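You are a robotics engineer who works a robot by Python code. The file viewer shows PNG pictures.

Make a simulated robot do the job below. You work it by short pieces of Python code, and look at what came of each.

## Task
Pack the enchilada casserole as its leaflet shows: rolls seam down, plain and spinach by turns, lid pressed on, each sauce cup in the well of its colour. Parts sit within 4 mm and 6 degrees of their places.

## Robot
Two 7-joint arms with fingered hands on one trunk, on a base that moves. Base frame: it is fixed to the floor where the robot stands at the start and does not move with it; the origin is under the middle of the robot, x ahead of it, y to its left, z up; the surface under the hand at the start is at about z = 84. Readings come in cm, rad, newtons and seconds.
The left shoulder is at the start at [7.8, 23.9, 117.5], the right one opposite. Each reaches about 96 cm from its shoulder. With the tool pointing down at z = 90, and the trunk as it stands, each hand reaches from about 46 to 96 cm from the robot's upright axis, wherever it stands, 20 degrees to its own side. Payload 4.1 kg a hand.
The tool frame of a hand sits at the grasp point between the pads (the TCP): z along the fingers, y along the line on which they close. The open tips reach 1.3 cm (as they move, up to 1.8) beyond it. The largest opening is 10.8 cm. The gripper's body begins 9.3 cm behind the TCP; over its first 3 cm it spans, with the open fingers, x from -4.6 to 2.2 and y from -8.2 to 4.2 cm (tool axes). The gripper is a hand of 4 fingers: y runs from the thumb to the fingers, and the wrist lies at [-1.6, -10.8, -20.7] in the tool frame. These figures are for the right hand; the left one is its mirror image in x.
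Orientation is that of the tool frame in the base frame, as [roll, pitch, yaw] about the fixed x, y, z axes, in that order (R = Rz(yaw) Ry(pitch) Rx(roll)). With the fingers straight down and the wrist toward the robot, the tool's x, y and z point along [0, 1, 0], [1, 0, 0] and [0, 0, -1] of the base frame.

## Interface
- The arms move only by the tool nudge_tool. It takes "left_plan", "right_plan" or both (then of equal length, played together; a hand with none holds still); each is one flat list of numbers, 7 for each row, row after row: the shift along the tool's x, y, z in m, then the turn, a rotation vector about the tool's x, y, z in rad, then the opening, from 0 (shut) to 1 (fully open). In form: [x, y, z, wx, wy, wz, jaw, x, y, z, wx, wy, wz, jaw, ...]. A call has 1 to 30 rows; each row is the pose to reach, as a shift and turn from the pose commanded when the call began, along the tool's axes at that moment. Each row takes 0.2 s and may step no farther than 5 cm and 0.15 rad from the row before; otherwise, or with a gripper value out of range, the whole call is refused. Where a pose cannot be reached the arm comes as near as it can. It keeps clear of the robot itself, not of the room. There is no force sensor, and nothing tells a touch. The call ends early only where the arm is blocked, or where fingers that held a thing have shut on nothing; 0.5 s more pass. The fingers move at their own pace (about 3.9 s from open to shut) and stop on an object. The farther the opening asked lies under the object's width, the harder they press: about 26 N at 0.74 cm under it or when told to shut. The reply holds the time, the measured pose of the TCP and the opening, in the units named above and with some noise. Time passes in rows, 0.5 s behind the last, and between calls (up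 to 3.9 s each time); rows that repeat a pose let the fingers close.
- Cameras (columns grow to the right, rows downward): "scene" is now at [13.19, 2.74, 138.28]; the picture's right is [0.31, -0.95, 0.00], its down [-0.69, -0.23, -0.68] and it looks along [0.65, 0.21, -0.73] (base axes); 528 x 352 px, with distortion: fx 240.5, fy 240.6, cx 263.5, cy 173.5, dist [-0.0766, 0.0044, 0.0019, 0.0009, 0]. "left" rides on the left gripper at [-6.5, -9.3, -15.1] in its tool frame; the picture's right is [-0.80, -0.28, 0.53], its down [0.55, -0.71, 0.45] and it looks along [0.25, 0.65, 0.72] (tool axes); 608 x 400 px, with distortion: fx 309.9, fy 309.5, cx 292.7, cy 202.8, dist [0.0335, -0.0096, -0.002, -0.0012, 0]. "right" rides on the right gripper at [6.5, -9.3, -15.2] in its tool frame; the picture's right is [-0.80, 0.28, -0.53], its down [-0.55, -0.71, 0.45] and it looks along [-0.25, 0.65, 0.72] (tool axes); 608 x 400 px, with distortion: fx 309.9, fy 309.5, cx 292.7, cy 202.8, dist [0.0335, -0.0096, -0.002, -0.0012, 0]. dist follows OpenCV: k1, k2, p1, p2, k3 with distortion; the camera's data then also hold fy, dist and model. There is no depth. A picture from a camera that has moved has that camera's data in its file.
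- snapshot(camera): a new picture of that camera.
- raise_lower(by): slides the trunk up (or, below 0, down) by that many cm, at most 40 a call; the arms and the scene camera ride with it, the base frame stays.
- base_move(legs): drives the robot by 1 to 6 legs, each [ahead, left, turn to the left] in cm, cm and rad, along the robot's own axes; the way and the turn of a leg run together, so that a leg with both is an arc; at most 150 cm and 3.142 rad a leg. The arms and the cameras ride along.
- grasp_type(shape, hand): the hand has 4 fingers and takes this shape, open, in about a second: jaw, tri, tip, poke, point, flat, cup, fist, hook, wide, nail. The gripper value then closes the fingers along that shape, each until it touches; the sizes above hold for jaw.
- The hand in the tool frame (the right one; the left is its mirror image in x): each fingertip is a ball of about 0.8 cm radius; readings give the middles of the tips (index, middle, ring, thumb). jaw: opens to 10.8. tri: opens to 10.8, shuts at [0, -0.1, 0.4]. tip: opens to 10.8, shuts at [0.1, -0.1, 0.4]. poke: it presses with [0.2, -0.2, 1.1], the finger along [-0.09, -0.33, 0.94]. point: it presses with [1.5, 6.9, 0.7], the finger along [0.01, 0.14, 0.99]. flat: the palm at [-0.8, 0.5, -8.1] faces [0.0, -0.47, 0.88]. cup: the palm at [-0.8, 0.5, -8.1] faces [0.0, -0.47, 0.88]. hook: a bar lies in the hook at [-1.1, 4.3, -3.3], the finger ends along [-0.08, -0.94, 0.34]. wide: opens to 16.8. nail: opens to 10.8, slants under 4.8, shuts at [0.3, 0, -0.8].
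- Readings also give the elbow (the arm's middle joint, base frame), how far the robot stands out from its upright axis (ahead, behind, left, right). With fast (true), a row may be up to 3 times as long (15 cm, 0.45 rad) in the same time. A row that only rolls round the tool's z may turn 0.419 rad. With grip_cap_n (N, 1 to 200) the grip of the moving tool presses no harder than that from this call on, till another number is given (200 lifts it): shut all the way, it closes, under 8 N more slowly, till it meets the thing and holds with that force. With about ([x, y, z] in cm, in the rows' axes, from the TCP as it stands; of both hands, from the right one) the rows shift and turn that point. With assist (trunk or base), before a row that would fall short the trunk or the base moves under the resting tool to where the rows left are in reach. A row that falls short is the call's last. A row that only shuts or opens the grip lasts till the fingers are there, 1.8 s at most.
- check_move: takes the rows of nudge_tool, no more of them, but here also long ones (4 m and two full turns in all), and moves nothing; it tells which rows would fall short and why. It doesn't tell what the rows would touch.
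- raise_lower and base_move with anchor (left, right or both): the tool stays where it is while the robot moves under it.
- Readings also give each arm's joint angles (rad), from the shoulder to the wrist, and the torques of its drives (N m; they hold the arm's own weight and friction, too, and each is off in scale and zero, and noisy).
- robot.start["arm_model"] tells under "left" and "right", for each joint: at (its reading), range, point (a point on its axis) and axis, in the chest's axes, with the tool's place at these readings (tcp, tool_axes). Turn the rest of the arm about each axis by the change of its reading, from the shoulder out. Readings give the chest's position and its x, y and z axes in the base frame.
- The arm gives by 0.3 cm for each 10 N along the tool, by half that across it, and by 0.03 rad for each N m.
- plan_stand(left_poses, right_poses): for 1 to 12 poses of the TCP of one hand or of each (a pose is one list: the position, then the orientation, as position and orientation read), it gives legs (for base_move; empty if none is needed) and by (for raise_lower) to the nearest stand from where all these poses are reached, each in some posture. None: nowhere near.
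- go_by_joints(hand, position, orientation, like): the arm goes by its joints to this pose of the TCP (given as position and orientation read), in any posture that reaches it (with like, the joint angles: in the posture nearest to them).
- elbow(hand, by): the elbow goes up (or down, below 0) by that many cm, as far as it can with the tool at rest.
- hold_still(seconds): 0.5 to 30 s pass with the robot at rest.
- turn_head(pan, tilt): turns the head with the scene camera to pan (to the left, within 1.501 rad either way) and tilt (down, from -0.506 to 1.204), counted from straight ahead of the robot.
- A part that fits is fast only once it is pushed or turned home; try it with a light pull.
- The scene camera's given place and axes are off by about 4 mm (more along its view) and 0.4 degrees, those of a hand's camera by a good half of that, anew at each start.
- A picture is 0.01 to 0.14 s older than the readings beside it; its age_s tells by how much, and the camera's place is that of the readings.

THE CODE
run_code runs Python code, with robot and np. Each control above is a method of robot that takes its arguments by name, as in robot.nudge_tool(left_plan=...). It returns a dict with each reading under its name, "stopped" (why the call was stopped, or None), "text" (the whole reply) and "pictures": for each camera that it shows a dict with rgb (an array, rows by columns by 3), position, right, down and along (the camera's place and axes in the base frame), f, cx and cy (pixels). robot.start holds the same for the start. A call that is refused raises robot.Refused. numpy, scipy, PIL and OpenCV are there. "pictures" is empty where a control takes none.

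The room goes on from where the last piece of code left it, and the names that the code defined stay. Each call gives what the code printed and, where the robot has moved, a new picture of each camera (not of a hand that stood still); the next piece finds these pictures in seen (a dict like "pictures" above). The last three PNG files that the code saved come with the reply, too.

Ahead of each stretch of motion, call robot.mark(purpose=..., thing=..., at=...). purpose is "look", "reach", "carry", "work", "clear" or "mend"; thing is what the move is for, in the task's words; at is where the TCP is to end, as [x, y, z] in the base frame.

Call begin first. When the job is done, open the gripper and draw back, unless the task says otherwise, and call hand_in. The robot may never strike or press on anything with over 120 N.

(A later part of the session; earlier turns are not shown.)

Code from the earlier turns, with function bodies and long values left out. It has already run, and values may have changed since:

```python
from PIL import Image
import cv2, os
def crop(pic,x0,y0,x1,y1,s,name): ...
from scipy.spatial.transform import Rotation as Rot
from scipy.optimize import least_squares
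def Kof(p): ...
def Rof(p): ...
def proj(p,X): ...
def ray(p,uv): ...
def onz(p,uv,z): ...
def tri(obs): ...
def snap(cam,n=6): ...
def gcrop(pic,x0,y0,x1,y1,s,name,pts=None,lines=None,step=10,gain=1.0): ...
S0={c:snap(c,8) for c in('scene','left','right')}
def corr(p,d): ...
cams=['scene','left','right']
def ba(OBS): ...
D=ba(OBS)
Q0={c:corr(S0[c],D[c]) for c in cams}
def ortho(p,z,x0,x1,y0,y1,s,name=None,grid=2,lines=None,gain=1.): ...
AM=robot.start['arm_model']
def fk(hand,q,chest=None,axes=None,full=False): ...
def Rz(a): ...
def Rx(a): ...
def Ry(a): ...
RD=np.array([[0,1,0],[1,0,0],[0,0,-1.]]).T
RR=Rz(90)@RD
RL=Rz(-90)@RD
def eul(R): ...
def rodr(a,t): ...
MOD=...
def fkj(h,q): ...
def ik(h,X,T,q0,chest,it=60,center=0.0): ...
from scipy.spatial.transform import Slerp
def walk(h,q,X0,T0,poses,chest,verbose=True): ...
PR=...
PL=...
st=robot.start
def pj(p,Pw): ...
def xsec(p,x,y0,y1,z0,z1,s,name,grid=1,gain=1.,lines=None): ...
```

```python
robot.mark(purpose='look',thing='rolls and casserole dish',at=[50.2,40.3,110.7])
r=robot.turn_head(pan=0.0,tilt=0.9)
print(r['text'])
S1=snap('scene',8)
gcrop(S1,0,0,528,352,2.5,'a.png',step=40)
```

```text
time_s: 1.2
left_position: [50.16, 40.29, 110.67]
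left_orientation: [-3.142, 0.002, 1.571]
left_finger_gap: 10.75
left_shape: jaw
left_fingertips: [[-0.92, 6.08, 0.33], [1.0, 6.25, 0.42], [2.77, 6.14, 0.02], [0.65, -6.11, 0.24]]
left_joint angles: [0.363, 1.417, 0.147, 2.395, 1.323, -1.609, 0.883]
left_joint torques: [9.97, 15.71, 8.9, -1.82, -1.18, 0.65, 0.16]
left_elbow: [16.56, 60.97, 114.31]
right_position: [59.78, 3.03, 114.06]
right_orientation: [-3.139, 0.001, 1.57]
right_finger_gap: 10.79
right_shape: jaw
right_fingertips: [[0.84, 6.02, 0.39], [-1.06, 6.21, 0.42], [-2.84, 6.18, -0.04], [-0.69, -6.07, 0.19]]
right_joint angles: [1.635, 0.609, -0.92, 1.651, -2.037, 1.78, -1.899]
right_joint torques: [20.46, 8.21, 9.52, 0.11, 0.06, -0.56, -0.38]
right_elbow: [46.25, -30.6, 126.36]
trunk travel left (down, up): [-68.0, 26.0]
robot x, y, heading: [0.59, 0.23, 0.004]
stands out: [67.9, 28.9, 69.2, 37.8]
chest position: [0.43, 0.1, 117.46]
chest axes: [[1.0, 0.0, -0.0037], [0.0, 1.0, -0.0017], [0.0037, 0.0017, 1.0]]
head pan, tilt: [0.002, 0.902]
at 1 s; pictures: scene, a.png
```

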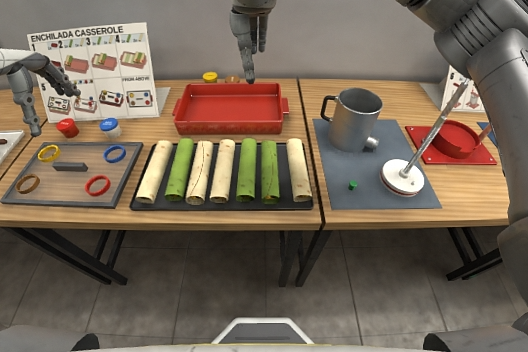

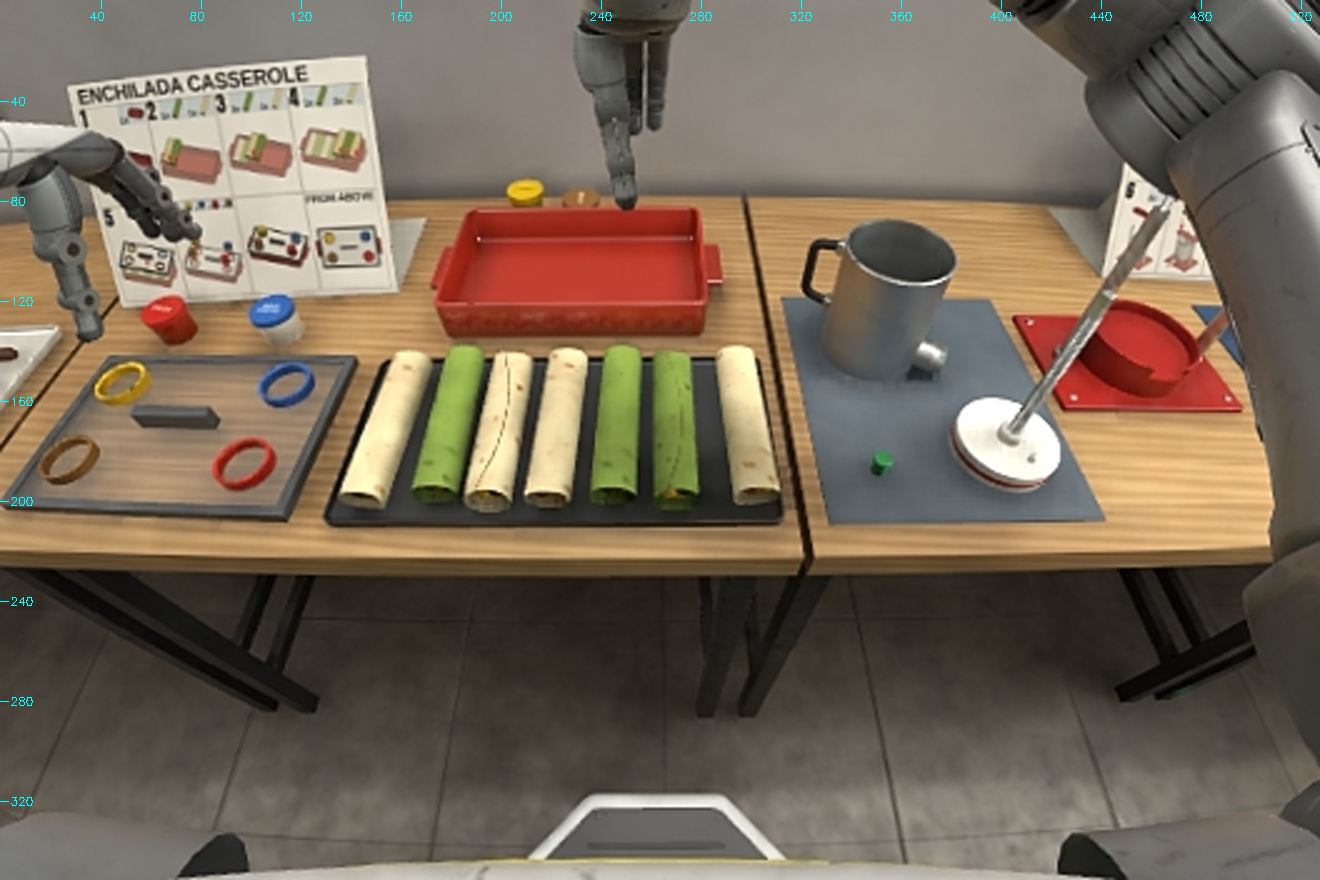

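```python
Q1=corr(S1,D['scene'])
print(Q1['position'],onz(Q1,[(403.5,175)],87.5))
for z in(110,115,118,120,122,125): print(z,proj(Q1,[(51.8,-37.5,z)]),onz(Q1,[(466,81)],z))
print(onz(Q1,[(235,317),(290,317),(212,343)],25),onz(Q1,[(235,317),(290,317),(212,343)],60))
gcrop(S1,430,40,510,130,8,'a.png')
ortho(Q1,87.0,40,70,-16,38,25,'b.png')
qg=np.array([1.2,0.5,-1.3,1.9,1.0,-1.0,0.4])
print(fkj('right',qg)[:2],fkj('left',qg)[:2])
```

```text
[ 13.48   0.11 137.38] [[ 51.99 -37.98  87.5 ]]
110 [[450.66 107.01]] [[ 62.25 -47.18 110.  ]]
115 [[465.44  85.25]] [[ 53.35 -38.54 115.  ]]
118 [[475.17  70.64]] [[ 48.   -33.36 118.  ]]
120 [[482.03  60.19]] [[ 44.44 -29.91 120.  ]]
122 [[489.17  49.14]] [[ 40.88 -26.45 122.  ]]
125 [[500.42  31.42]] [[ 35.53 -21.27 125.  ]]
[[ 26.4   11.4   25.  ]
 [ 26.36 -11.27  25.  ]
 [ 17.    19.94  25.  ]] [[22.38  7.89 60.  ]
 [22.35 -7.72 60.  ]
 [15.9  13.76 60.  ]]
(array([ 54.98,  11.27, -30.19]), array([[-0.95,  0.3 ,  0.03],
       [ 0.29,  0.95, -0.04],
       [-0.05, -0.03, -1.  ]])) (array([ 54.97, -11.57, -30.23]), array([[ 0.95,  0.3 ,  0.03],
       [ 0.29, -0.95,  0.05],
       [ 0.05, -0.03, -1.  ]]))
at 1 s; pictures: a.png, b.png
```

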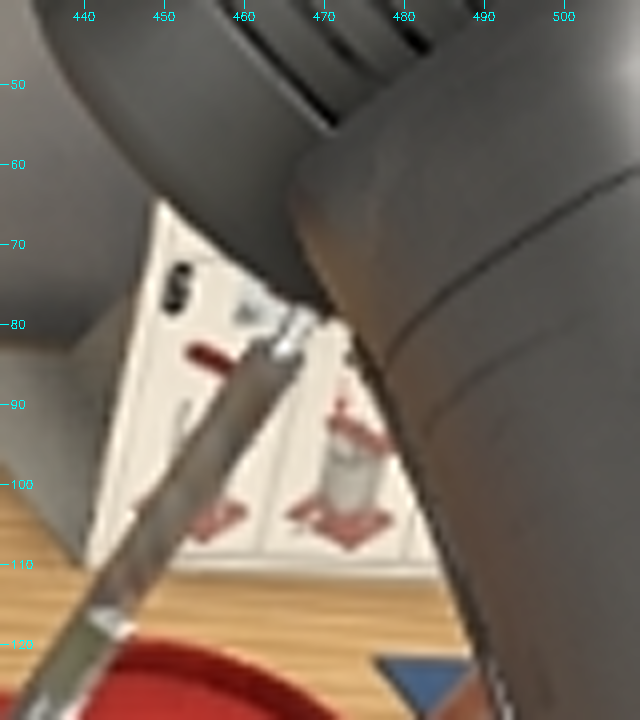

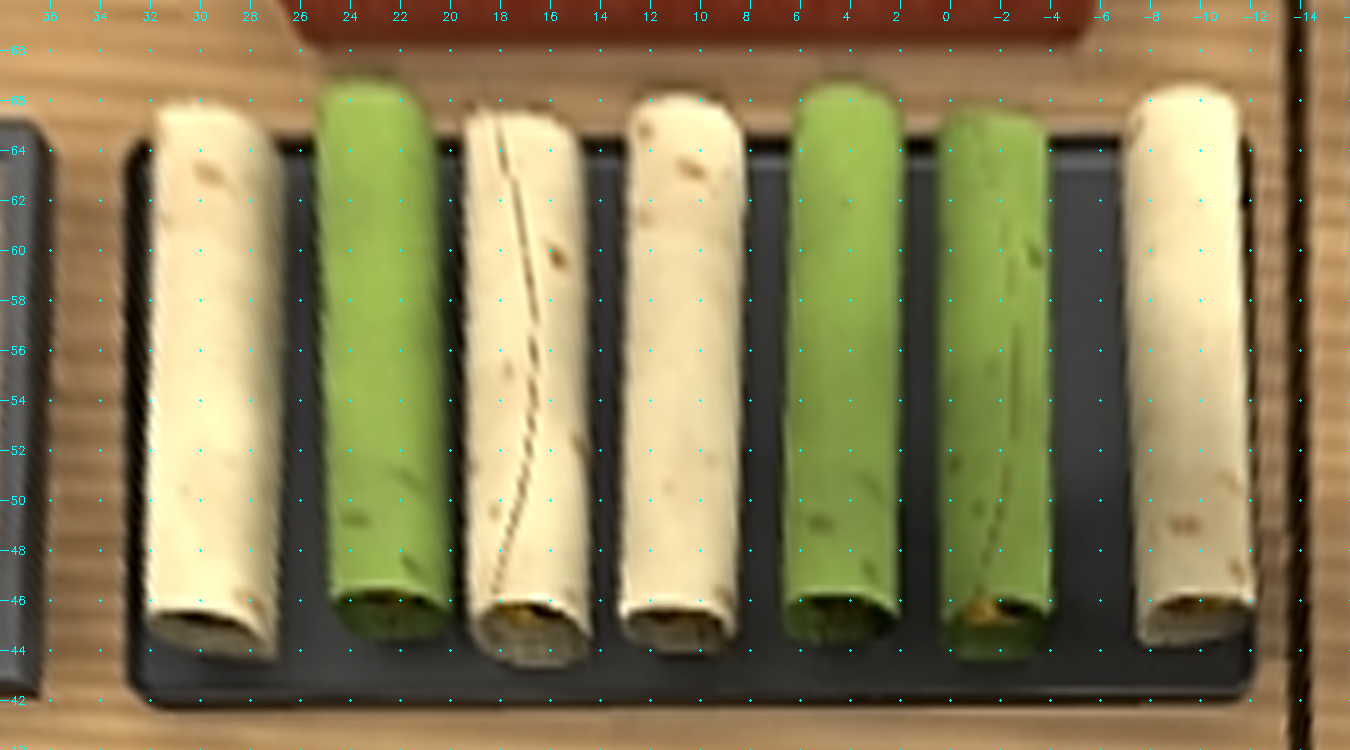

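```python
def best(h,X,T,ch):
    out=[]
    for q0 in([1.2,0.5,-1.3,1.9,1.0,-1.0,0.4],[.6,.8,-.8,1.9,.8,-.8,0.4]):
        q,e,mg,P=ik(h,X,T,q0,np.array(ch),it=70,center=.3);out.append((e>.1,-mg,e,q,P))
    out.sort(key=lambda a:(a[0],a[1] if not a[0] else a[2]));return out[0]
PL=[('r1',(55,29.4,87),RL),('r1up',(55,29.4,97),RL),('r7',(55,-9.4,87),RL),('s1',(81.5,23,87),RL),('s1t',(81.5,23,88),Rx(20)@RL),('s6t',(81.5,2,88),Rx(20)@RL),('s7',(81.5,-3,87),RL),('ho',(60,15,105),Rx(-90)@RL),('lid',(55,55,87),RD),('lidup',(55,55,96),RD),('lid2',(81.5,10.8,92),RD),('red',(72.3,65,88),Rz(-50)@RD),('wb',(87.3,0,94),Rz(-50)@RD),('yel',(99.3,20.6,88),Ry(-20)@Rz(-70)@RD)]
PR=[('r3',(52,17,87),RR),('r6',(52,-1.75,87),RR),('r6up',(52,-1.75,97),RR),('ho',(55,15,105),Rx(90)@RR),('yel',(99.3,20.6,88),Ry(-20)@Rz(70)@RD),('brn',(96.5,11.7,88),Ry(-20)@Rz(80)@RD)]
for ch in[(12,15,117.5),(14,15,124)]:
    print(ch)
    for h,PP in(('left',PL),('right',PR)):
        for n,X,T in PP:
            b=best(h,X,T,ch);print(' ',h,n,'err %.1f mg %.2f'%(b[2],-b[1]),b[3],b[4][3])
```

```text
(12, 15, 117.5)
  left r1 err 0.0 mg 0.08 [ 0.77  1.17 -0.98  2.43  1.42 -0.96 -0.26] [ 39.99  70.21 109.46]
  left r1up err 0.0 mg 0.03 [ 0.97  1.27 -0.86  2.48  1.69 -1.01 -0.2 ] [ 41.04  70.73 116.25]
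  left r7 err 0.0 mg 0.62 [ 1.3   0.22 -1.39  1.87  1.04 -0.94  0.39] [ 57.35  35.37 108.13]
  left s1 err 0.0 mg 0.77 [ 1.08  0.63 -0.88  1.41  1.63 -1.24 -0.76] [ 54.11  52.69 106.87]
  left s1t err 0.0 mg 0.68 [ 1.29  0.59 -1.16  1.38  1.56 -1.32 -0.58] [ 57.08  48.74 112.91]
  left s6t err 0.0 mg 0.46 [ 1.44  0.06 -1.12  0.84  1.47 -1.33 -0.57] [ 57.13  27.79 112.94]
  left s7 err 0.0 mg 0.48 [ 1.32  0.08 -0.96  0.92  1.49 -1.13 -0.66] [ 56.79  30.17 108.89]
  left ho err 0.0 mg 0.59 [ 0.48  0.7  -0.91  1.92  0.2   0.78  0.79] [38.09 60.1  91.9 ]
  left lid err 0.0 mg 0.03 [ 0.02  1.77 -0.72  2.48  0.31 -0.78  1.5 ] [ 21.07  76.66 123.14]
  left lidup err 5.2 mg 0.02 [ 0.24  2.09 -0.79  2.49  0.51 -0.61  1.56] [ 19.74  72.96 135.03]
  left lid2 err 0.0 mg 0.58 [ 1.34  0.47 -1.34  1.68  0.75 -1.43  1.53] [ 58.09  44.07 112.77]
  left red err 0.0 mg 0.87 [ 0.44  1.28 -0.35  1.61  1.73 -1.14 -0.67] [ 31.69  74.06 109.2 ]
  left wb err 0.0 mg 0.63 [ 1.39  0.23 -1.12  1.14  1.16 -1.01  0.3 ] [ 58.37  34.64 112.68]
  left yel err 0.0 mg 0.75 [ 1.18  0.34 -0.74  0.86  1.27 -0.9  -0.85] [ 56.97  41.56 107.06]
  right r3 err 0.0 mg 0.10 [ 1.01  0.78 -1.28  2.41  1.02 -1.01  0.25] [ 50.99 -28.35 105.88]
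  right r6 err 1.1 mg 0.02 [ 0.67  1.26 -0.91  2.49  1.43 -0.95 -0.29] [ 36.27 -42.85 110.13]
  right r6up err 3.8 mg 0.02 [ 0.82  1.35 -0.71  2.49  1.73 -1.03 -0.24] [ 37.01 -43.36 115.83]
  right ho err 0.0 mg 0.46 [ 0.36  0.71 -0.87  2.06  0.11  0.71  0.81] [ 34.   -31.28  89.94]
  right yel err 0.0 mg 0.52 [ 1.33  0.12 -0.82  0.57  1.3  -0.8  -0.84] [ 57.39  -1.91 110.05]
  right brn err 0.0 mg 0.77 [ 1.18  0.37 -0.79  0.96  1.33 -0.98 -0.93] [ 56.88 -12.71 106.92]
(14, 15, 124)
  left r1 err 0.0 mg 0.11 [ 0.63  1.11 -1.04  2.4   1.23 -0.93 -0.29] [ 39.75  69.91 111.29]
  left r1up err 1.5 mg 0.02 [ 0.81  1.23 -0.94  2.49  1.46 -0.97 -0.19] [ 41.53  71.04 118.23]
  left r7 err 0.0 mg 0.57 [ 1.14  0.17 -1.43  1.83  0.89 -0.95  0.36] [ 56.85  35.33 108.3 ]
  left s1 err 0.0 mg 0.84 [ 0.98  0.61 -0.9   1.43  1.56 -1.17 -0.78] [ 54.35  53.01 109.51]
  left s1t err 0.0 mg 0.75 [ 1.18  0.57 -1.18  1.42  1.46 -1.26 -0.55] [ 57.93  49.39 115.26]
  left s6t err 0.0 mg 0.46 [ 1.34  0.06 -1.17  0.91  1.4  -1.25 -0.53] [ 58.49  28.94 115.36]
  left s7 err 0.0 mg 0.47 [ 1.21  0.07 -1.01  0.95  1.44 -1.05 -0.66] [ 57.57  30.79 111.44]
  left ho err 0.0 mg 0.68 [ 0.4   0.67 -0.97  1.83  0.14  0.89  0.74] [37.37 59.44 96.15]
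  left lid err 0.0 mg 0.11 [-0.06  1.61 -0.79  2.41  0.11 -0.79  1.51] [ 21.91  77.1  123.5 ]
  left lidup err 2.7 mg 0.02 [ 0.05  1.94 -0.81  2.49  0.21 -0.68  1.67] [ 22.78  75.18 136.01]
  left lid2 err 0.0 mg 0.55 [ 1.16  0.41 -1.29  1.67  0.57 -1.46  1.5 ] [ 58.1   43.96 111.91]
  left red err 0.0 mg 0.89 [ 0.32  1.21 -0.33  1.62  1.66 -1.07 -0.72] [ 31.82  73.57 112.05]
  left wb err 0.0 mg 0.63 [ 1.28  0.23 -1.17  1.19  1.04 -0.95  0.36] [ 59.44  35.61 114.87]
  left yel err 0.0 mg 0.74 [ 1.08  0.34 -0.78  0.91  1.24 -0.82 -0.84] [ 57.39  42.45 109.71]
  right r3 err 0.0 mg 0.14 [ 0.84  0.72 -1.32  2.37  0.85 -1.03  0.19] [ 49.63 -28.18 105.98]
  right r6 err 0.0 mg 0.03 [ 0.54  1.21 -1.    2.48  1.22 -0.9  -0.32] [ 36.26 -42.54 112.47]
  right r6up err 5.9 mg 0.02 [ 0.66  1.31 -0.8   2.49  1.49 -0.98 -0.24] [ 37.15 -43.69 118.24]
  right ho err 0.0 mg 0.55 [ 0.28  0.69 -0.95  1.96  0.06  0.84  0.73] [ 33.24 -30.97  94.92]
  right yel err 0.0 mg 0.53 [ 1.21  0.13 -0.87  0.67  1.24 -0.72 -0.79] [ 58.27  -3.48 112.12]
  right brn err 0.0 mg 0.76 [ 1.08  0.36 -0.82  1.    1.29 -0.9  -0.93] [ 57.29 -13.53 109.59]
at 1 s; pictures: none, as the robot has not moved
```

```python
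def segd(a,b,c,d):
    A=a+np.linspace(0,1,30)[:,None]*(b-a);B=c+np.linspace(0,1,30)[:,None]*(d-c)
    return np.linalg.norm(A[:,None]-B[None],axis=2).min()
PL0,PL1=np.array([52,-38,85.]),np.array([52,-38,116.5])
def plunger(P): return min(segd(P[i],P[j],PL0,PL1) for i,j in((1,3),(3,4),(4,5)))
PR=[('r3',(52,17,87),RR),('r6',(52,-1.75,87),RR),('r6up',(52,-1.75,95),RR),('ho',(55,15,105),Rx(90)@RR),('wait',(62,-12,108),Rx(10)@RR)]
for ch,hd in[((14,17,130),0),((12,18,130),-12),((11,20,128),-15)]:
    print(ch,hd);H=Rz(hd);ch=np.array(ch,float)
    for h,PP in(('left',PL),('right',PR)):
        for n,X,T in PP:
            b=best(h,H.T@(np.array(X)-ch)+ch,H.T@T,ch);Pw=(b[4]-ch)@H.T+ch
            print(' ',h,n,'err %.1f mg %.2f'%(b[2],-b[1]),b[3],Pw[3],'plunger %.0f'%plunger(Pw) if h=='right' else '')
```

```text
(14, 17, 130) 0
  left r1 err 0.0 mg 0.22 [ 0.55  0.99 -1.09  2.3   1.1  -0.92 -0.32] [ 39.35  69.53 112.27] 
  left r1up err 0.0 mg 0.05 [ 0.74  1.11 -1.05  2.46  1.26 -0.95 -0.17] [ 42.2   71.27 119.43] 
  left r7 err 0.0 mg 0.48 [ 1.01  0.08 -1.44  1.67  0.82 -0.92  0.25] [ 53.72  35.2  109.45] 
  left s1 err 0.0 mg 0.88 [ 0.92  0.5  -0.91  1.31  1.49 -1.13 -0.86] [ 53.84  51.84 112.18] 
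  left s1t err 0.0 mg 0.79 [ 1.11  0.46 -1.18  1.3   1.37 -1.22 -0.6 ] [ 57.32  48.34 117.11] 
  left s6t err 0.0 mg 0.25 [ 1.32 -0.15 -1.12  0.53  1.37 -1.18 -0.73] [ 55.29  24.04 119.46] 
  left s7 err 0.0 mg 0.29 [ 1.21 -0.12 -0.94  0.6   1.43 -1.   -0.89] [ 55.17  26.33 116.63] 
  left ho err 0.0 mg 0.85 [ 0.39  0.59 -1.03  1.67  0.11  1.    0.68] [ 37.26  58.66 100.24] 
  left lid err 0.0 mg 0.20 [-0.07  1.39 -0.82  2.31  0.04 -0.87  1.41] [ 21.14  78.   120.84] 
  left lidup err 0.3 mg 0.02 [-0.01  1.64 -0.78  2.49  0.18 -0.87  1.51] [ 22.67  79.07 130.76] 
  left lid2 err 0.0 mg 0.58 [ 1.01  0.28 -1.22  1.52  0.39 -1.43  1.41] [ 55.33  42.65 111.41] 
  left red err 0.0 mg 0.93 [ 0.31  1.13 -0.39  1.59  1.58 -1.   -0.74] [ 32.17  74.14 114.8 ] 
  left wb err 0.0 mg 0.51 [ 1.22  0.11 -1.17  1.03  0.99 -0.87  0.3 ] [ 57.92  34.14 117.66] 
  left yel err 0.0 mg 0.60 [ 1.09  0.2  -0.74  0.65  1.29 -0.73 -1.04] [ 57.24  39.23 114.89] 
  right r3 err 0.0 mg 0.23 [ 0.66  0.72 -1.29  2.28  0.8  -1.01  0.02] [ 44.89 -27.4  107.43] plunger 13
  right r6 err 0.0 mg 0.15 [ 0.42  1.17 -1.01  2.37  1.19 -0.85 -0.46] [ 33.91 -40.37 115.66] plunger 14
  right r6up err 0.7 mg 0.02 [ 0.52  1.28 -0.93  2.49  1.33 -0.9  -0.37] [ 35.01 -41.77 120.76] plunger 13
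  right ho err 0.0 mg 0.70 [ 0.26  0.7  -0.99  1.81  0.05  1.01  0.69] [ 32.08 -29.08 100.55] plunger 21
  right wait err 0.0 mg 0.40 [ 0.44  1.31 -0.27  2.12  2.07 -1.25 -0.85] [ 33.18 -42.89 122.75] plunger 10
(12, 18, 130) -12
  left r1 err 0.0 mg 0.15 [ 0.38  1.19 -1.01  2.36  1.03 -0.78 -0.22] [ 42.19  70.36 115.92] 
  left r1up err 2.2 mg 0.02 [ 0.49  1.33 -0.88  2.49  1.21 -0.86 -0.13] [ 43.62  71.78 122.24] 
  left r7 err 0.0 mg 0.67 [ 0.93  0.27 -1.35  1.77  0.75 -0.96  0.32] [ 55.92  35.39 108.46] 
  left s1 err 0.0 mg 0.92 [ 0.78  0.74 -0.81  1.46  1.5  -1.09 -0.79] [ 55.14  53.94 112.2 ] 
  left s1t err 0.0 mg 0.82 [ 1.    0.73 -1.12  1.46  1.37 -1.19 -0.52] [ 59.23  50.39 117.53] 
  left s6t err 0.0 mg 0.62 [ 1.18  0.22 -1.12  0.95  1.3  -1.2  -0.49] [ 59.74  29.93 117.16] 
  left s7 err 0.0 mg 0.61 [ 1.06  0.21 -0.94  0.97  1.34 -0.99 -0.66] [ 58.32  31.37 113.43] 
  left ho err 0.0 mg 0.75 [ 0.24  0.73 -0.89  1.76  0.17  0.99  0.59] [ 38.93  60.2  101.37] 
  left lid err 0.0 mg 0.22 [-0.38  1.58 -0.72  2.29 -0.22 -0.77  1.84] [ 27.95  77.96 128.59] 
  left lidup err 0.0 mg 0.06 [ 0.03  1.97 -1.16  2.45 -0.31 -0.7   2.17] [ 32.13  75.14 142.46] 
  left lid2 err 0.0 mg 0.52 [ 0.88  0.48 -1.09  1.64  0.36 -1.49  1.43] [ 57.04  43.45 110.17] 
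  left red err 0.0 mg 0.88 [-0.06  1.22 -0.09  1.64  1.63 -0.95 -0.75] [ 32.45  74.59 116.5 ] 
  left wb err 0.0 mg 0.77 [ 1.1   0.37 -1.09  1.22  0.9  -0.92  0.41] [ 60.39  36.43 116.12] 
  left yel err 0.0 mg 0.89 [ 0.91  0.49 -0.71  0.96  1.18 -0.73 -0.81] [ 58.12  43.87 112.04] 
  right r3 err 0.0 mg 0.40 [ 0.82  0.53 -1.32  2.11  1.   -1.01 -0.15] [ 39.9  -25.74 108.14] plunger 17
  right r6 err 0.0 mg 0.33 [ 0.66  0.94 -1.1   2.18  1.34 -0.98 -0.6 ] [ 29.89 -37.75 112.92] plunger 17
  right r6up err 0.0 mg 0.20 [ 0.8   1.03 -1.06  2.31  1.46 -1.01 -0.49] [ 31.52 -39.53 118.41] plunger 15
  right ho err 0.0 mg 0.91 [ 0.47  0.52 -1.11  1.6   0.03  1.09  0.81] [ 29.3  -25.83 100.21] plunger 24
  right wait err 0.0 mg 0.61 [ 0.85  1.06 -0.62  1.9   2.03 -1.33 -0.89] [ 32.05 -40.33 121.69] plunger 10
(11, 20, 128) -15
  left r1 err 0.0 mg 0.11 [ 0.39  1.23 -0.99  2.4   1.01 -0.78 -0.13] [ 44.01  71.29 115.38] 
  left r1up err 3.7 mg 0.02 [ 0.5   1.36 -0.83  2.49  1.23 -0.86 -0.06] [ 45.13  72.52 121.48] 
  left r7 err 0.0 mg 0.70 [ 0.97  0.3  -1.34  1.77  0.78 -0.96  0.36] [ 57.07  35.42 108.26] 
  left s1 err 0.0 mg 0.92 [ 0.78  0.79 -0.8   1.49  1.5  -1.08 -0.73] [ 55.96  55.18 111.38] 
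  left s1t err 0.0 mg 0.81 [ 1.01  0.77 -1.11  1.48  1.4  -1.2  -0.48] [ 59.98  51.26 116.92] 
  left s6t err 0.0 mg 0.66 [ 1.2   0.26 -1.1   0.95  1.32 -1.22 -0.47] [ 60.07  30.44 116.32] 
  left s7 err 0.0 mg 0.65 [ 1.08  0.25 -0.92  0.98  1.34 -1.01 -0.62] [ 58.77  32.06 112.4 ] 
  left ho err 0.0 mg 0.69 [ 0.22  0.74 -0.85  1.82  0.2   0.92  0.57] [39.83 61.43 99.7 ] 
  left lid err 0.0 mg 0.17 [-0.35  1.69 -0.8   2.35 -0.27 -0.81  1.99] [ 31.63  78.69 130.21] 
  left lidup err 1.0 mg 0.02 [ 0.13  2.04 -1.27  2.49 -0.3  -0.72  2.22] [ 33.33  75.27 142.91] 
  left lid2 err 0.0 mg 0.50 [ 0.94  0.54 -1.12  1.66  0.43 -1.51  1.49] [ 58.66  44.19 110.63] 
  left red err 0.0 mg 0.81 [-0.15  1.27 -0.03  1.7   1.65 -0.9  -0.68] [ 32.57  76.73 116.64] 
  left wb err 0.0 mg 0.81 [ 1.13  0.41 -1.08  1.23  0.92 -0.95  0.43] [ 60.91  36.89 115.37] 
  left yel err 0.0 mg 0.95 [ 0.91  0.55 -0.72  1.01  1.16 -0.74 -0.72] [ 58.61  45.43 110.82] 
  right r3 err 0.0 mg 0.41 [ 0.89  0.54 -1.31  2.1   1.1  -1.   -0.2 ] [ 38.51 -25.14 108.37] plunger 19
  right r6 err 0.0 mg 0.37 [ 0.74  0.92 -1.09  2.14  1.44 -1.02 -0.66] [ 28.31 -36.29 112.37] plunger 18
  right r6up err 0.0 mg 0.26 [ 0.88  1.01 -1.05  2.25  1.57 -1.05 -0.56] [ 29.64 -37.93 117.81] plunger 16
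  right ho err 0.0 mg 0.90 [ 0.54  0.52 -1.12  1.58  0.05  1.1   0.85] [ 28.35 -24.71  99.43] plunger 24
  right wait err 0.0 mg 0.61 [ 0.95  1.   -0.65  1.8   2.06 -1.4  -0.92] [ 31.26 -37.93 120.74] plunger 11
at 1 s; pictures: none, as the robot has not moved
```

```python
ST={}
def upd(r):
    ST.update({k:v for k,v in r.items() if k not in('pictures','text')})
    if r.get('stopped'): print('STOPPED:',r['stopped'])
    return r
def pose(h): return np.array(ST[h+'_position'],float),Rot.from_euler('xyz',ST[h+'_orientation']).as_matrix()
def tips(h):
    X,T=pose(h);return X+np.array(ST[h+'_fingertips'])@T.T
def show(h,ref=None):
    X,T=pose(h);ref=(RL if h=='left' else RR) if ref is None else ref
    print(h,'t',ST['time_s'],'X',X,'rot',Rot.from_matrix(T@ref.T).as_rotvec(degrees=True),'gap',ST[h+'_finger_gap'],'\n  q',ST[h+'_joint angles'],'elbow',ST[h+'_elbow'],'\n  tau',ST[h+'_joint torques'],'chest',ST['chest position'],'\n  tips',ST[h+'_fingertips'])
robot.mark(purpose='reach',thing='plain roll',at=[67.8,46.9,121.0])
upd(robot.raise_lower(by=10.5))
r=upd(robot.base_move(legs=[[8.5,18.8,-0.213]]))
print(r['text'])
```

```text
time_s: 5.2
left_position: [67.98, 47.01, 121.09]
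left_orientation: [-3.139, 0.004, 1.36]
left_finger_gap: 10.75
left_shape: jaw
left_fingertips: [[-0.92, 6.08, 0.33], [1.0, 6.25, 0.42], [2.77, 6.14, 0.02], [0.65, -6.11, 0.24]]
left_joint angles: [0.36, 1.415, 0.15, 2.393, 1.323, -1.609, 0.881]
left_joint torques: [10.47, 16.66, 8.96, -1.36, -1.11, 0.62, 0.13]
left_elbow: [39.11, 74.24, 124.65]
right_position: [69.83, 8.55, 124.42]
right_orientation: [-3.138, 0.004, 1.361]
right_finger_gap: 10.79
right_shape: jaw
right_fingertips: [[0.84, 6.02, 0.39], [-1.06, 6.21, 0.42], [-2.84, 6.18, -0.04], [-0.69, -6.07, 0.19]]
right_joint angles: [1.634, 0.607, -0.92, 1.649, -2.039, 1.78, -1.899]
right_joint torques: [20.15, 8.64, 9.58, 0.77, 0.17, -0.44, -0.35]
right_elbow: [49.21, -21.57, 136.87]
trunk travel left (down, up): [-78.5, 15.5]
robot x, y, heading: [10.36, 17.84, -0.211]
stands out: [68.1, 28.9, 69.4, 37.5]
chest position: [11.11, 18.05, 127.76]
chest axes: [[0.9781, -0.2081, -0.0045], [0.208, 0.9781, -0.0031], [0.0051, 0.0021, 1.0]]
head pan, tilt: [0.002, 0.902]
at 5 s; pictures: scene, right, left
```

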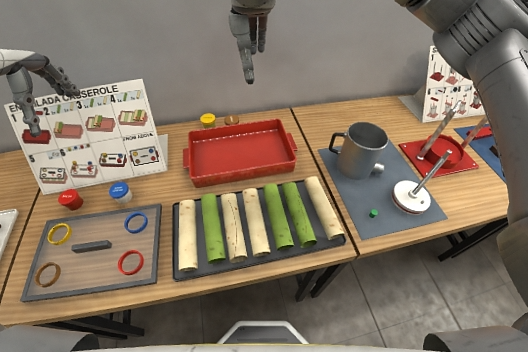

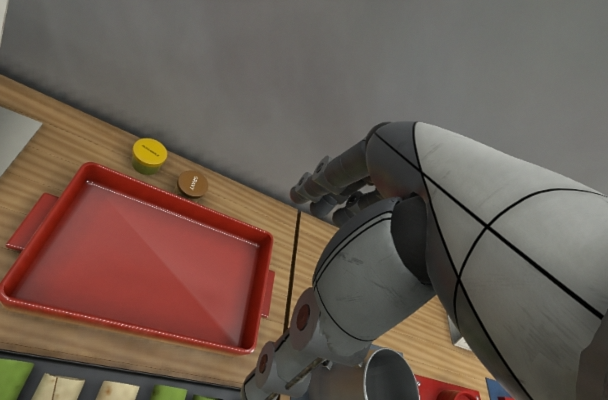

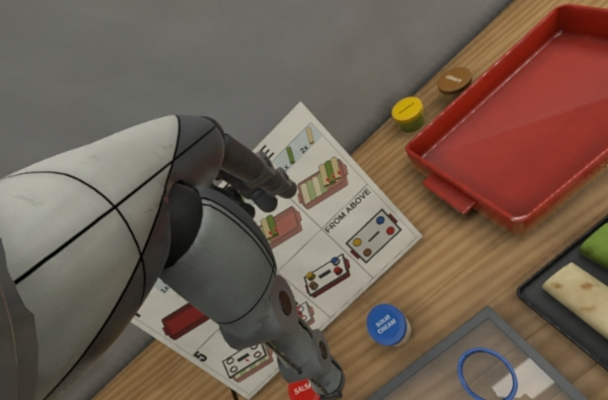

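```python
S2={c:snap(c,8) for c in cams}
Q2={c:corr(S2[c],D[c]) for c in cams}
ortho(Q2['scene'],90.0,66,104,-12,34,25,'a.png')
ortho(Q2['right'],90.0,66,104,-12,34,25,'b.png')
ortho(Q2['left'],90.0,66,104,-12,34,25,'c.png')
print({c:S2[c]['position'] for c in cams})
```

```text
{'scene': array([ 23.53,  15.56, 148.11]), 'left': array([ 57.65,  42.71, 136.17]), 'right': array([ 61.83,  16.85, 139.6 ])}
at 5 s; pictures: a.png, b.png, c.png
```

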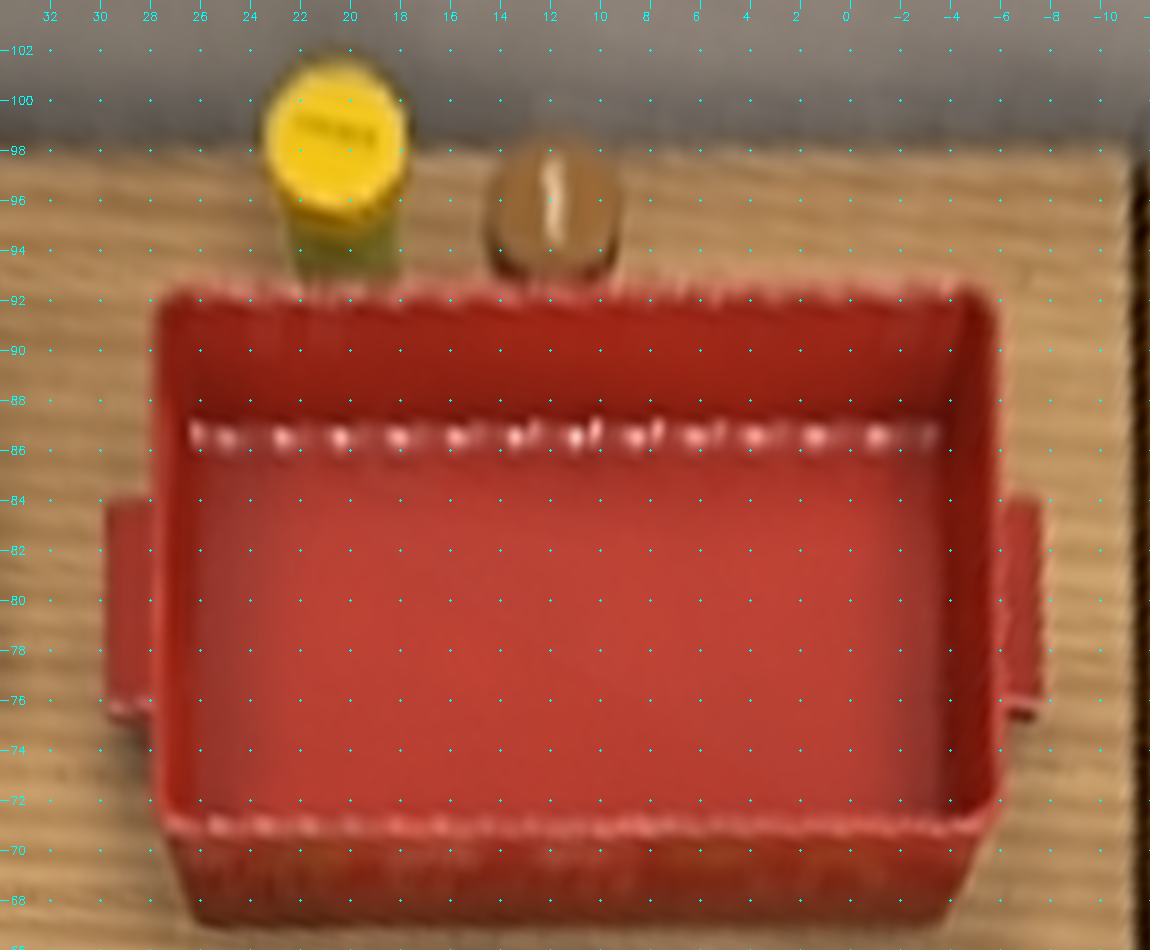

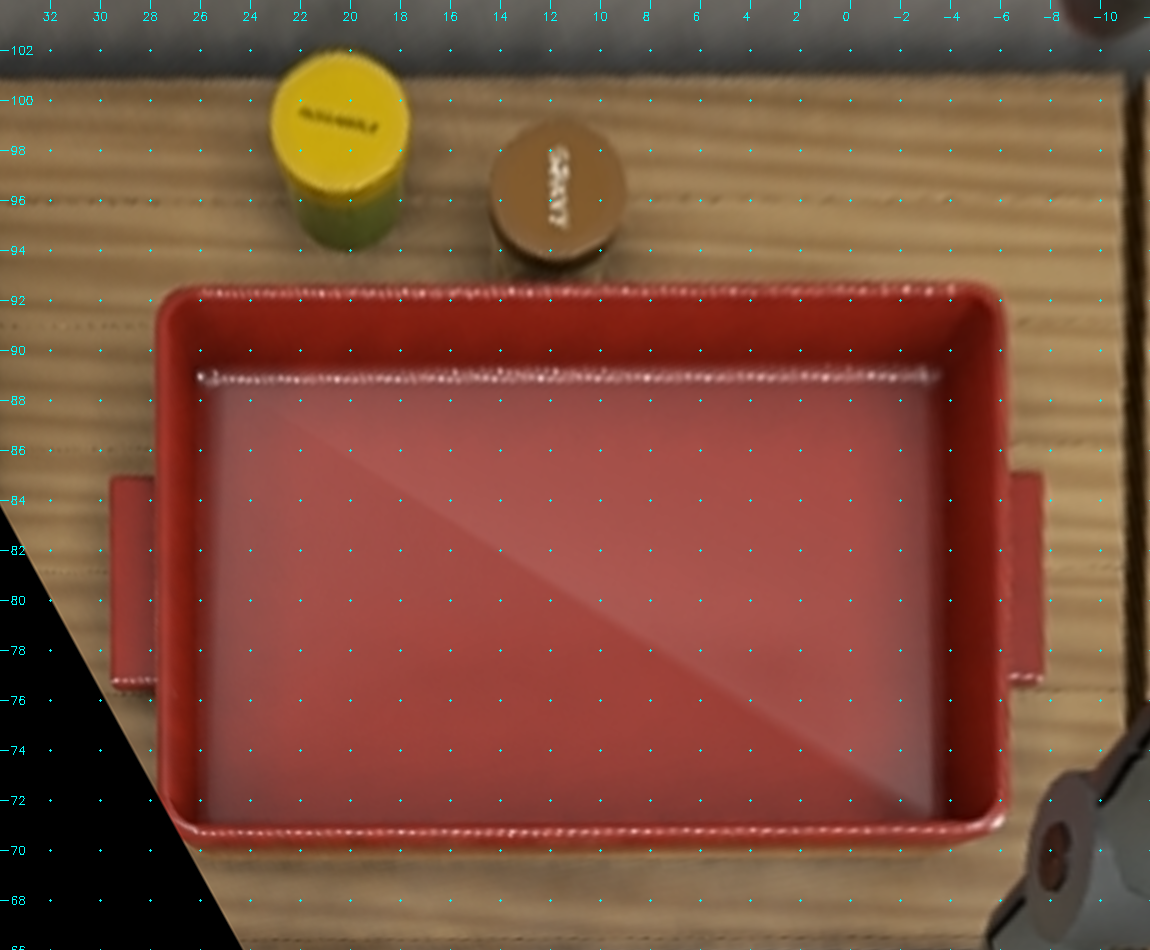

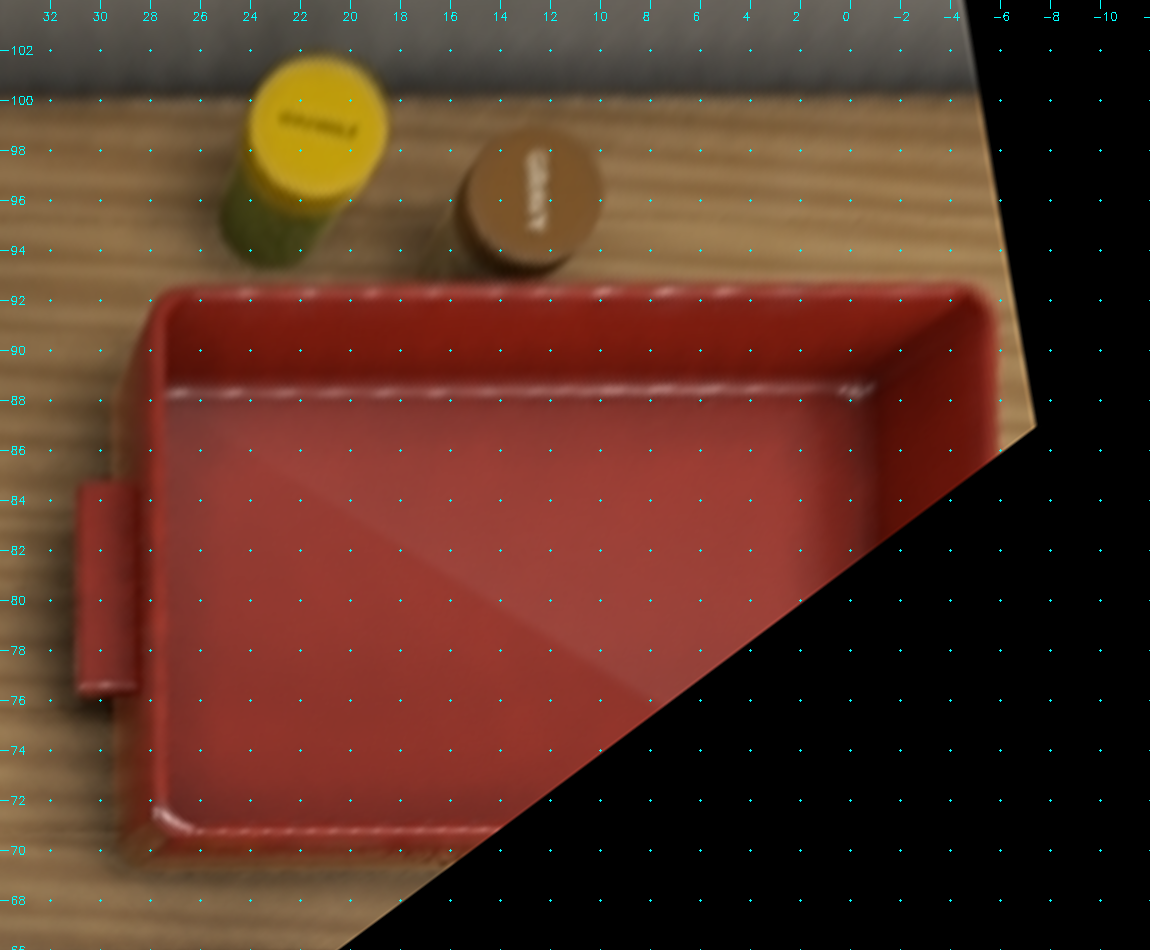

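```python
def patch(p,X,e1,e2,hs,s):
    n=int(round(hs*s));g=np.arange(-n,n+1)/s;A,B=np.meshgrid(g,g)
    u,v=pj(p,np.array(X)+A.reshape(-1,1)*e1+B.reshape(-1,1)*e2)
    H,W=p['rgb'].shape[:2]
    if u.min()<0 or v.min()<0 or u.max()>W-1 or v.max()>H-1: return None
    return cv2.remap(p['rgb'].astype(np.float32),u.reshape(A.shape).astype(np.float32),v.reshape(A.shape).astype(np.float32),cv2.INTER_CUBIC)
def match(ref,big,s):
    m=cv2.matchTemplate(cv2.GaussianBlur(big,(0,0),1.5),cv2.GaussianBlur(ref,(0,0),1.5),cv2.TM_CCOEFF_NORMED)
    j,i=np.unravel_index(m.argmax(),m.shape)
    if min(i,j)==0 or max(i,j)==m.shape[0]-1: return None,0
    di=(m[j,i-1]-m[j,i+1])/(2*(m[j,i-1]-2*m[j,i]+m[j,i+1]));dj=(m[j-1,i]-m[j+1,i])/(2*(m[j-1,i]-2*m[j,i]+m[j+1,i]))
    c=(m.shape[0]-1)/2
    return np.array([i+di-c,j+dj-c])/s,m[j,i]
ex,ey,ez=np.eye(3)
LB=np.array([79.7,36.16,84.95]);Lu=np.array([95.3,36.8,110.43])-LB;Lu/=np.linalg.norm(Lu);Lh=np.array([78.34,78.09,84.95])-LB;Lh/=np.linalg.norm(Lh)
FE={'yel':((99.34,20.57,89.15),ex,ey,2.4),'brn':((96.56,11.68,89.1),ex,ey,2.2),'blue':((71.55,49.36,89.2),ex,ey,2.2),'red':((72.28,64.97,89.2),ex,ey,2.0),
'hLn':((77.04,29.96,88.1),ex,ey,1.2),'hLf':((85.6,29.97,88.1),ex,ey,1.2),'hRn':((77.1,-8.4,88.1),ex,ey,1.2),'hRf':((85.9,-8.4,88.1),ex,ey,1.2),
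's3':((58.67,15.42,88.03),ex,ey,.8),'s4':((61.52,10.05,88.57),ex,ey,1.1),'s1':((61.28,28.7,88.7),ex,ey,1.1),
'lidFR':((66.38,37.52,85.67),ex,ey,1.8),'lidNR':((43.36,37.94,85.61),ex,ey,1.8),'leafBR':(LB+Lu*.6+Lh*.6,Lh,Lu,1.5),'leafTR':((95.3,36.8,110.43),Lh,Lu,1.5),'dFL':((92.0,27.2,90),ex,ey,1.3),'dFR':((92.1,-5.6,90),ex,ey,1.3)}
for a,b in[(4,7),(9,7),(16,7),(26,7),(36,7),(6,17),(16,17),(26,17),(4,12.5),(9,12.5),(3,24),(7,24),(11,24),(16,24),(21,24),(12,27.5),(18,27.5)]:
    FE['L%g_%g'%(a,b)]=(LB+a*Lh+b*Lu,Lh,Lu,2.2)
VIEWS=[('right',S0['right'],0),('left',S0['left'],0),('left',S2['left'],1),('right',S2['right'],1),('scene',S0['scene'],0),('scene',S1,0),('scene',S2['scene'],1)]
STD=np.zeros(6)
def cview(v,D,std=None):
    c,p,k=v;q=corr(p,D[c]);std=STD if std is None else std
    if k==0:
        R=Rot.from_rotvec(std[3:]).as_matrix();o=np.array([70,20,90.])
        q['position']=R@(q['position']-o)+o+std[:3]
        for a in('right','down','along'): q[a]=R@q[a]
    return q
def collect(FE,VIEWS,D,thr=.85,sr=.9):
    O={};s=15;Qs=[cview(v,D) for v in VIEWS]
    for n,(X,e1,e2,hs) in FE.items():
        X=np.array(X,float);refs=[patch(q,X,e1,e2,hs,s) for q in Qs];bigs=[patch(q,X,e1,e2,hs+sr,s) for q in Qs]
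        bestl=[];bs=0
        for i,rf in enumerate(refs):
            if rf is None or bigs[i] is None: continue
            l=[];sc=0
            for j,b in enumerate(bigs):
                if b is None: continue
                d,c=match(rf,b,s)
                if c>thr: l.append((j,proj(Qs[j],X+d[0]*e1+d[1]*e2)[0]));sc+=c
            if sc>bs: bs=sc;bestl=l
        if len(bestl)>=3: O[n]=bestl
    return O
def ba2(O,VIEWS,D):
    names=list(O);X0=np.array([tri([(cview(VIEWS[j],D),uv) for j,uv in O[n]])[0] for n in names])
    byv={j:([k for k,n in enumerate(names) for jj,uv in O[n] if jj==j],np.array([uv for n in names for jj,uv in O[n] if jj==j])) for j in range(len(VIEWS))}
    nv=len(VIEWS)
    def res(x,raw=False):
        Dd={c:x[6*i:6*i+6] for i,c in enumerate(cams)};std=x[18:24];pv=x[24:24+6*nv].reshape(nv,6);X=x[24+6*nv:].reshape(-1,3);r=[];rr={}
        for j,(ks,uv) in byv.items():
            if not ks: continue
            u,v=pj(corr(cview(VIEWS[j],Dd,std),pv[j]),X[ks]);e=np.c_[u,v]-uv;r+=list(e.ravel()/.3);rr[j]=(len(ks),round(float(np.median(np.linalg.norm(e,axis=1))),2))
        if raw: return rr
        r=np.array(r);r=np.sign(r)*np.sqrt(2*np.log1p(r*r/2));r=list(r)
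        for c in cams:
            k=1 if c=='scene' else .6
            r+=list(Dd[c][:3]/(np.array([.25,.25,.45])*k))+list(Dd[c][3:]/(0.005*k))
        r+=list(std/np.array([.2,.2,.05,.001,.001,.003]))+list((pv/np.array([.03,.03,.03,.0006,.0006,.0006])).ravel())
        return np.array(r)
    x0=np.r_[np.concatenate([D[c] for c in cams]),STD,np.zeros(6*nv),X0.ravel()]
    s=least_squares(res,x0,x_scale='jac',max_nfev=25)
    x=s.x;print(res(x,True));cov=np.linalg.inv(s.jac.T@s.jac);sd=np.sqrt(np.diag(cov))
    return {c:x[6*i:6*i+6] for i,c in enumerate(cams)},x[18:24],dict(zip(names,x[24+6*nv:].reshape(-1,3))),dict(zip(names,sd[24+6*nv:].reshape(-1,3)))
O=collect(FE,VIEWS,D)
D,STD,PT,SD=ba2(O,VIEWS,D)
print({c:(D[c][:3],np.degrees(D[c][3:])) for c in D},STD[:3],np.degrees(STD[3:]))
for n in PT: print(n,PT[n],SD[n],[j for j,_ in O[n]])
def leaf(p,a0,a1,b0,b1,s,name=None,gain=1.):
    A,B=np.meshgrid(a1-np.arange(int((a1-a0)*s))/s,b1-np.arange(int((b1-b0)*s))/s)
    u,v=pj(p,LB+A.reshape(-1,1)*Lh+B.reshape(-1,1)*Lu)
    im=cv2.remap(p['rgb'],u.reshape(A.shape).astype(np.float32),v.reshape(A.shape).astype(np.float32),cv2.INTER_CUBIC)
    im=np.clip(im*gain,0,255).astype(np.uint8)
    if name: Image.fromarray(im).save(name)
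    return im
leaf(corr(S2['left'],D['left']),-1,43,-1,31,30,'a.png',1.3);leaf(corr(S2['scene'],D['scene']),-1,43,-1,31,25,'b.png')
```

```text
{0: (8, 0.16), 1: (16, 0.05), 2: (15, 0.03), 3: (5, 0.14), 4: (31, 0.08), 5: (31, 0.07), 6: (30, 0.07)}
{'scene': (array([0.16, 0.16, 0.26]), array([-0.09, -0.35, -0.1 ])), 'left': (array([-0.06,  0.09, -0.35]), array([ 0.11, -0.02,  0.12])), 'right': (array([ 0.06, -0.07,  0.35]), array([-0.02, -0.01, -0.13]))} [0.04 0.09 0.02] [-0.   -0.01 -0.04]
yel [100.11  20.62  88.79] [0.29 0.16 0.3 ] [0, 1, 2, 3, 4, 5, 6]
brn [97.26 11.79 88.86] [0.28 0.17 0.31] [0, 2, 3, 4, 5, 6]
blue [71.93 49.72 88.85] [0.19 0.17 0.28] [1, 2, 4, 5, 6]
red [72.91 65.86 88.62] [0.41 0.43 0.45] [4, 5, 6]
hLf [85.26 29.77 88.21] [0.3  0.18 0.34] [0, 4, 5, 6]
hRf [86.19 -8.63 87.8 ] [0.26 0.22 0.32] [0, 3, 4, 5, 6]
s3 [58.92 15.36 87.39] [0.15 0.14 0.27] [0, 1, 4, 5, 6]
s4 [61.65 10.09 88.38] [0.17 0.14 0.29] [0, 4, 5, 6]
s1 [61.52 28.78 88.46] [0.17 0.13 0.28] [1, 4, 5, 6]
lidFR [66.7  37.61 84.94] [0.17 0.14 0.29] [1, 2, 4, 5, 6]
lidNR [43.75 38.59 84.77] [0.2  0.22 0.4 ] [4, 5, 6]
leafBR [80.39 37.09 85.21] [0.21 0.15 0.29] [0, 1, 2, 4, 5, 6]
leafTR [ 95.25  36.75 110.52] [0.27 0.14 0.22] [2, 4, 5, 6]
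dFL [92.53 27.26 89.78] [0.25 0.15 0.29] [0, 1, 2, 3, 4, 5, 6]
dFR [92.51 -5.75 89.86] [0.28 0.21 0.32] [3, 4, 5, 6]
L4_7 [83.34 40.19 90.72] [0.22 0.15 0.28] [1, 2, 4, 5, 6]
L9_7 [83.17 45.47 90.86] [0.23 0.16 0.29] [2, 4, 5, 6]
L16_7 [82.96 52.5  90.86] [0.23 0.18 0.29] [2, 4, 5, 6]
L36_7 [82.23 72.36 90.67] [0.5  0.5  0.46] [4, 5, 6]
L6_17 [88.39 42.7  99.52] [0.24 0.15 0.25] [1, 2, 4, 5, 6]
L16_17 [88.   52.58 99.53] [0.25 0.18 0.27] [2, 4, 5, 6]
L26_17 [87.66 62.51 99.5 ] [0.53 0.42 0.39] [4, 5, 6]
L4_12.5 [86.19 40.59 95.63] [0.23 0.15 0.26] [1, 2, 4, 5, 6]
L9_12.5 [86.   45.6  95.66] [0.23 0.16 0.27] [1, 2, 4, 5, 6]
L3_24 [ 92.02  39.83 105.53] [0.25 0.15 0.23] [1, 2, 4, 5, 6]
L7_24 [ 91.84  43.68 105.6 ] [0.34 0.17 0.25] [1, 4, 5, 6]
L11_24 [ 91.75  47.7  105.55] [0.36 0.19 0.26] [1, 4, 5, 6]
L16_24 [ 91.49  52.64 105.59] [0.52 0.33 0.33] [4, 5, 6]
L21_24 [ 91.32  57.65 105.57] [0.53 0.37 0.33] [4, 5, 6]
L12_27.5 [ 93.44  48.75 108.58] [0.37 0.2  0.25] [1, 4, 5, 6]
L18_27.5 [ 93.35  54.8  108.55] [0.48 0.27 0.27] [1, 4, 5]
at 5 s; pictures: a.png, b.png
```

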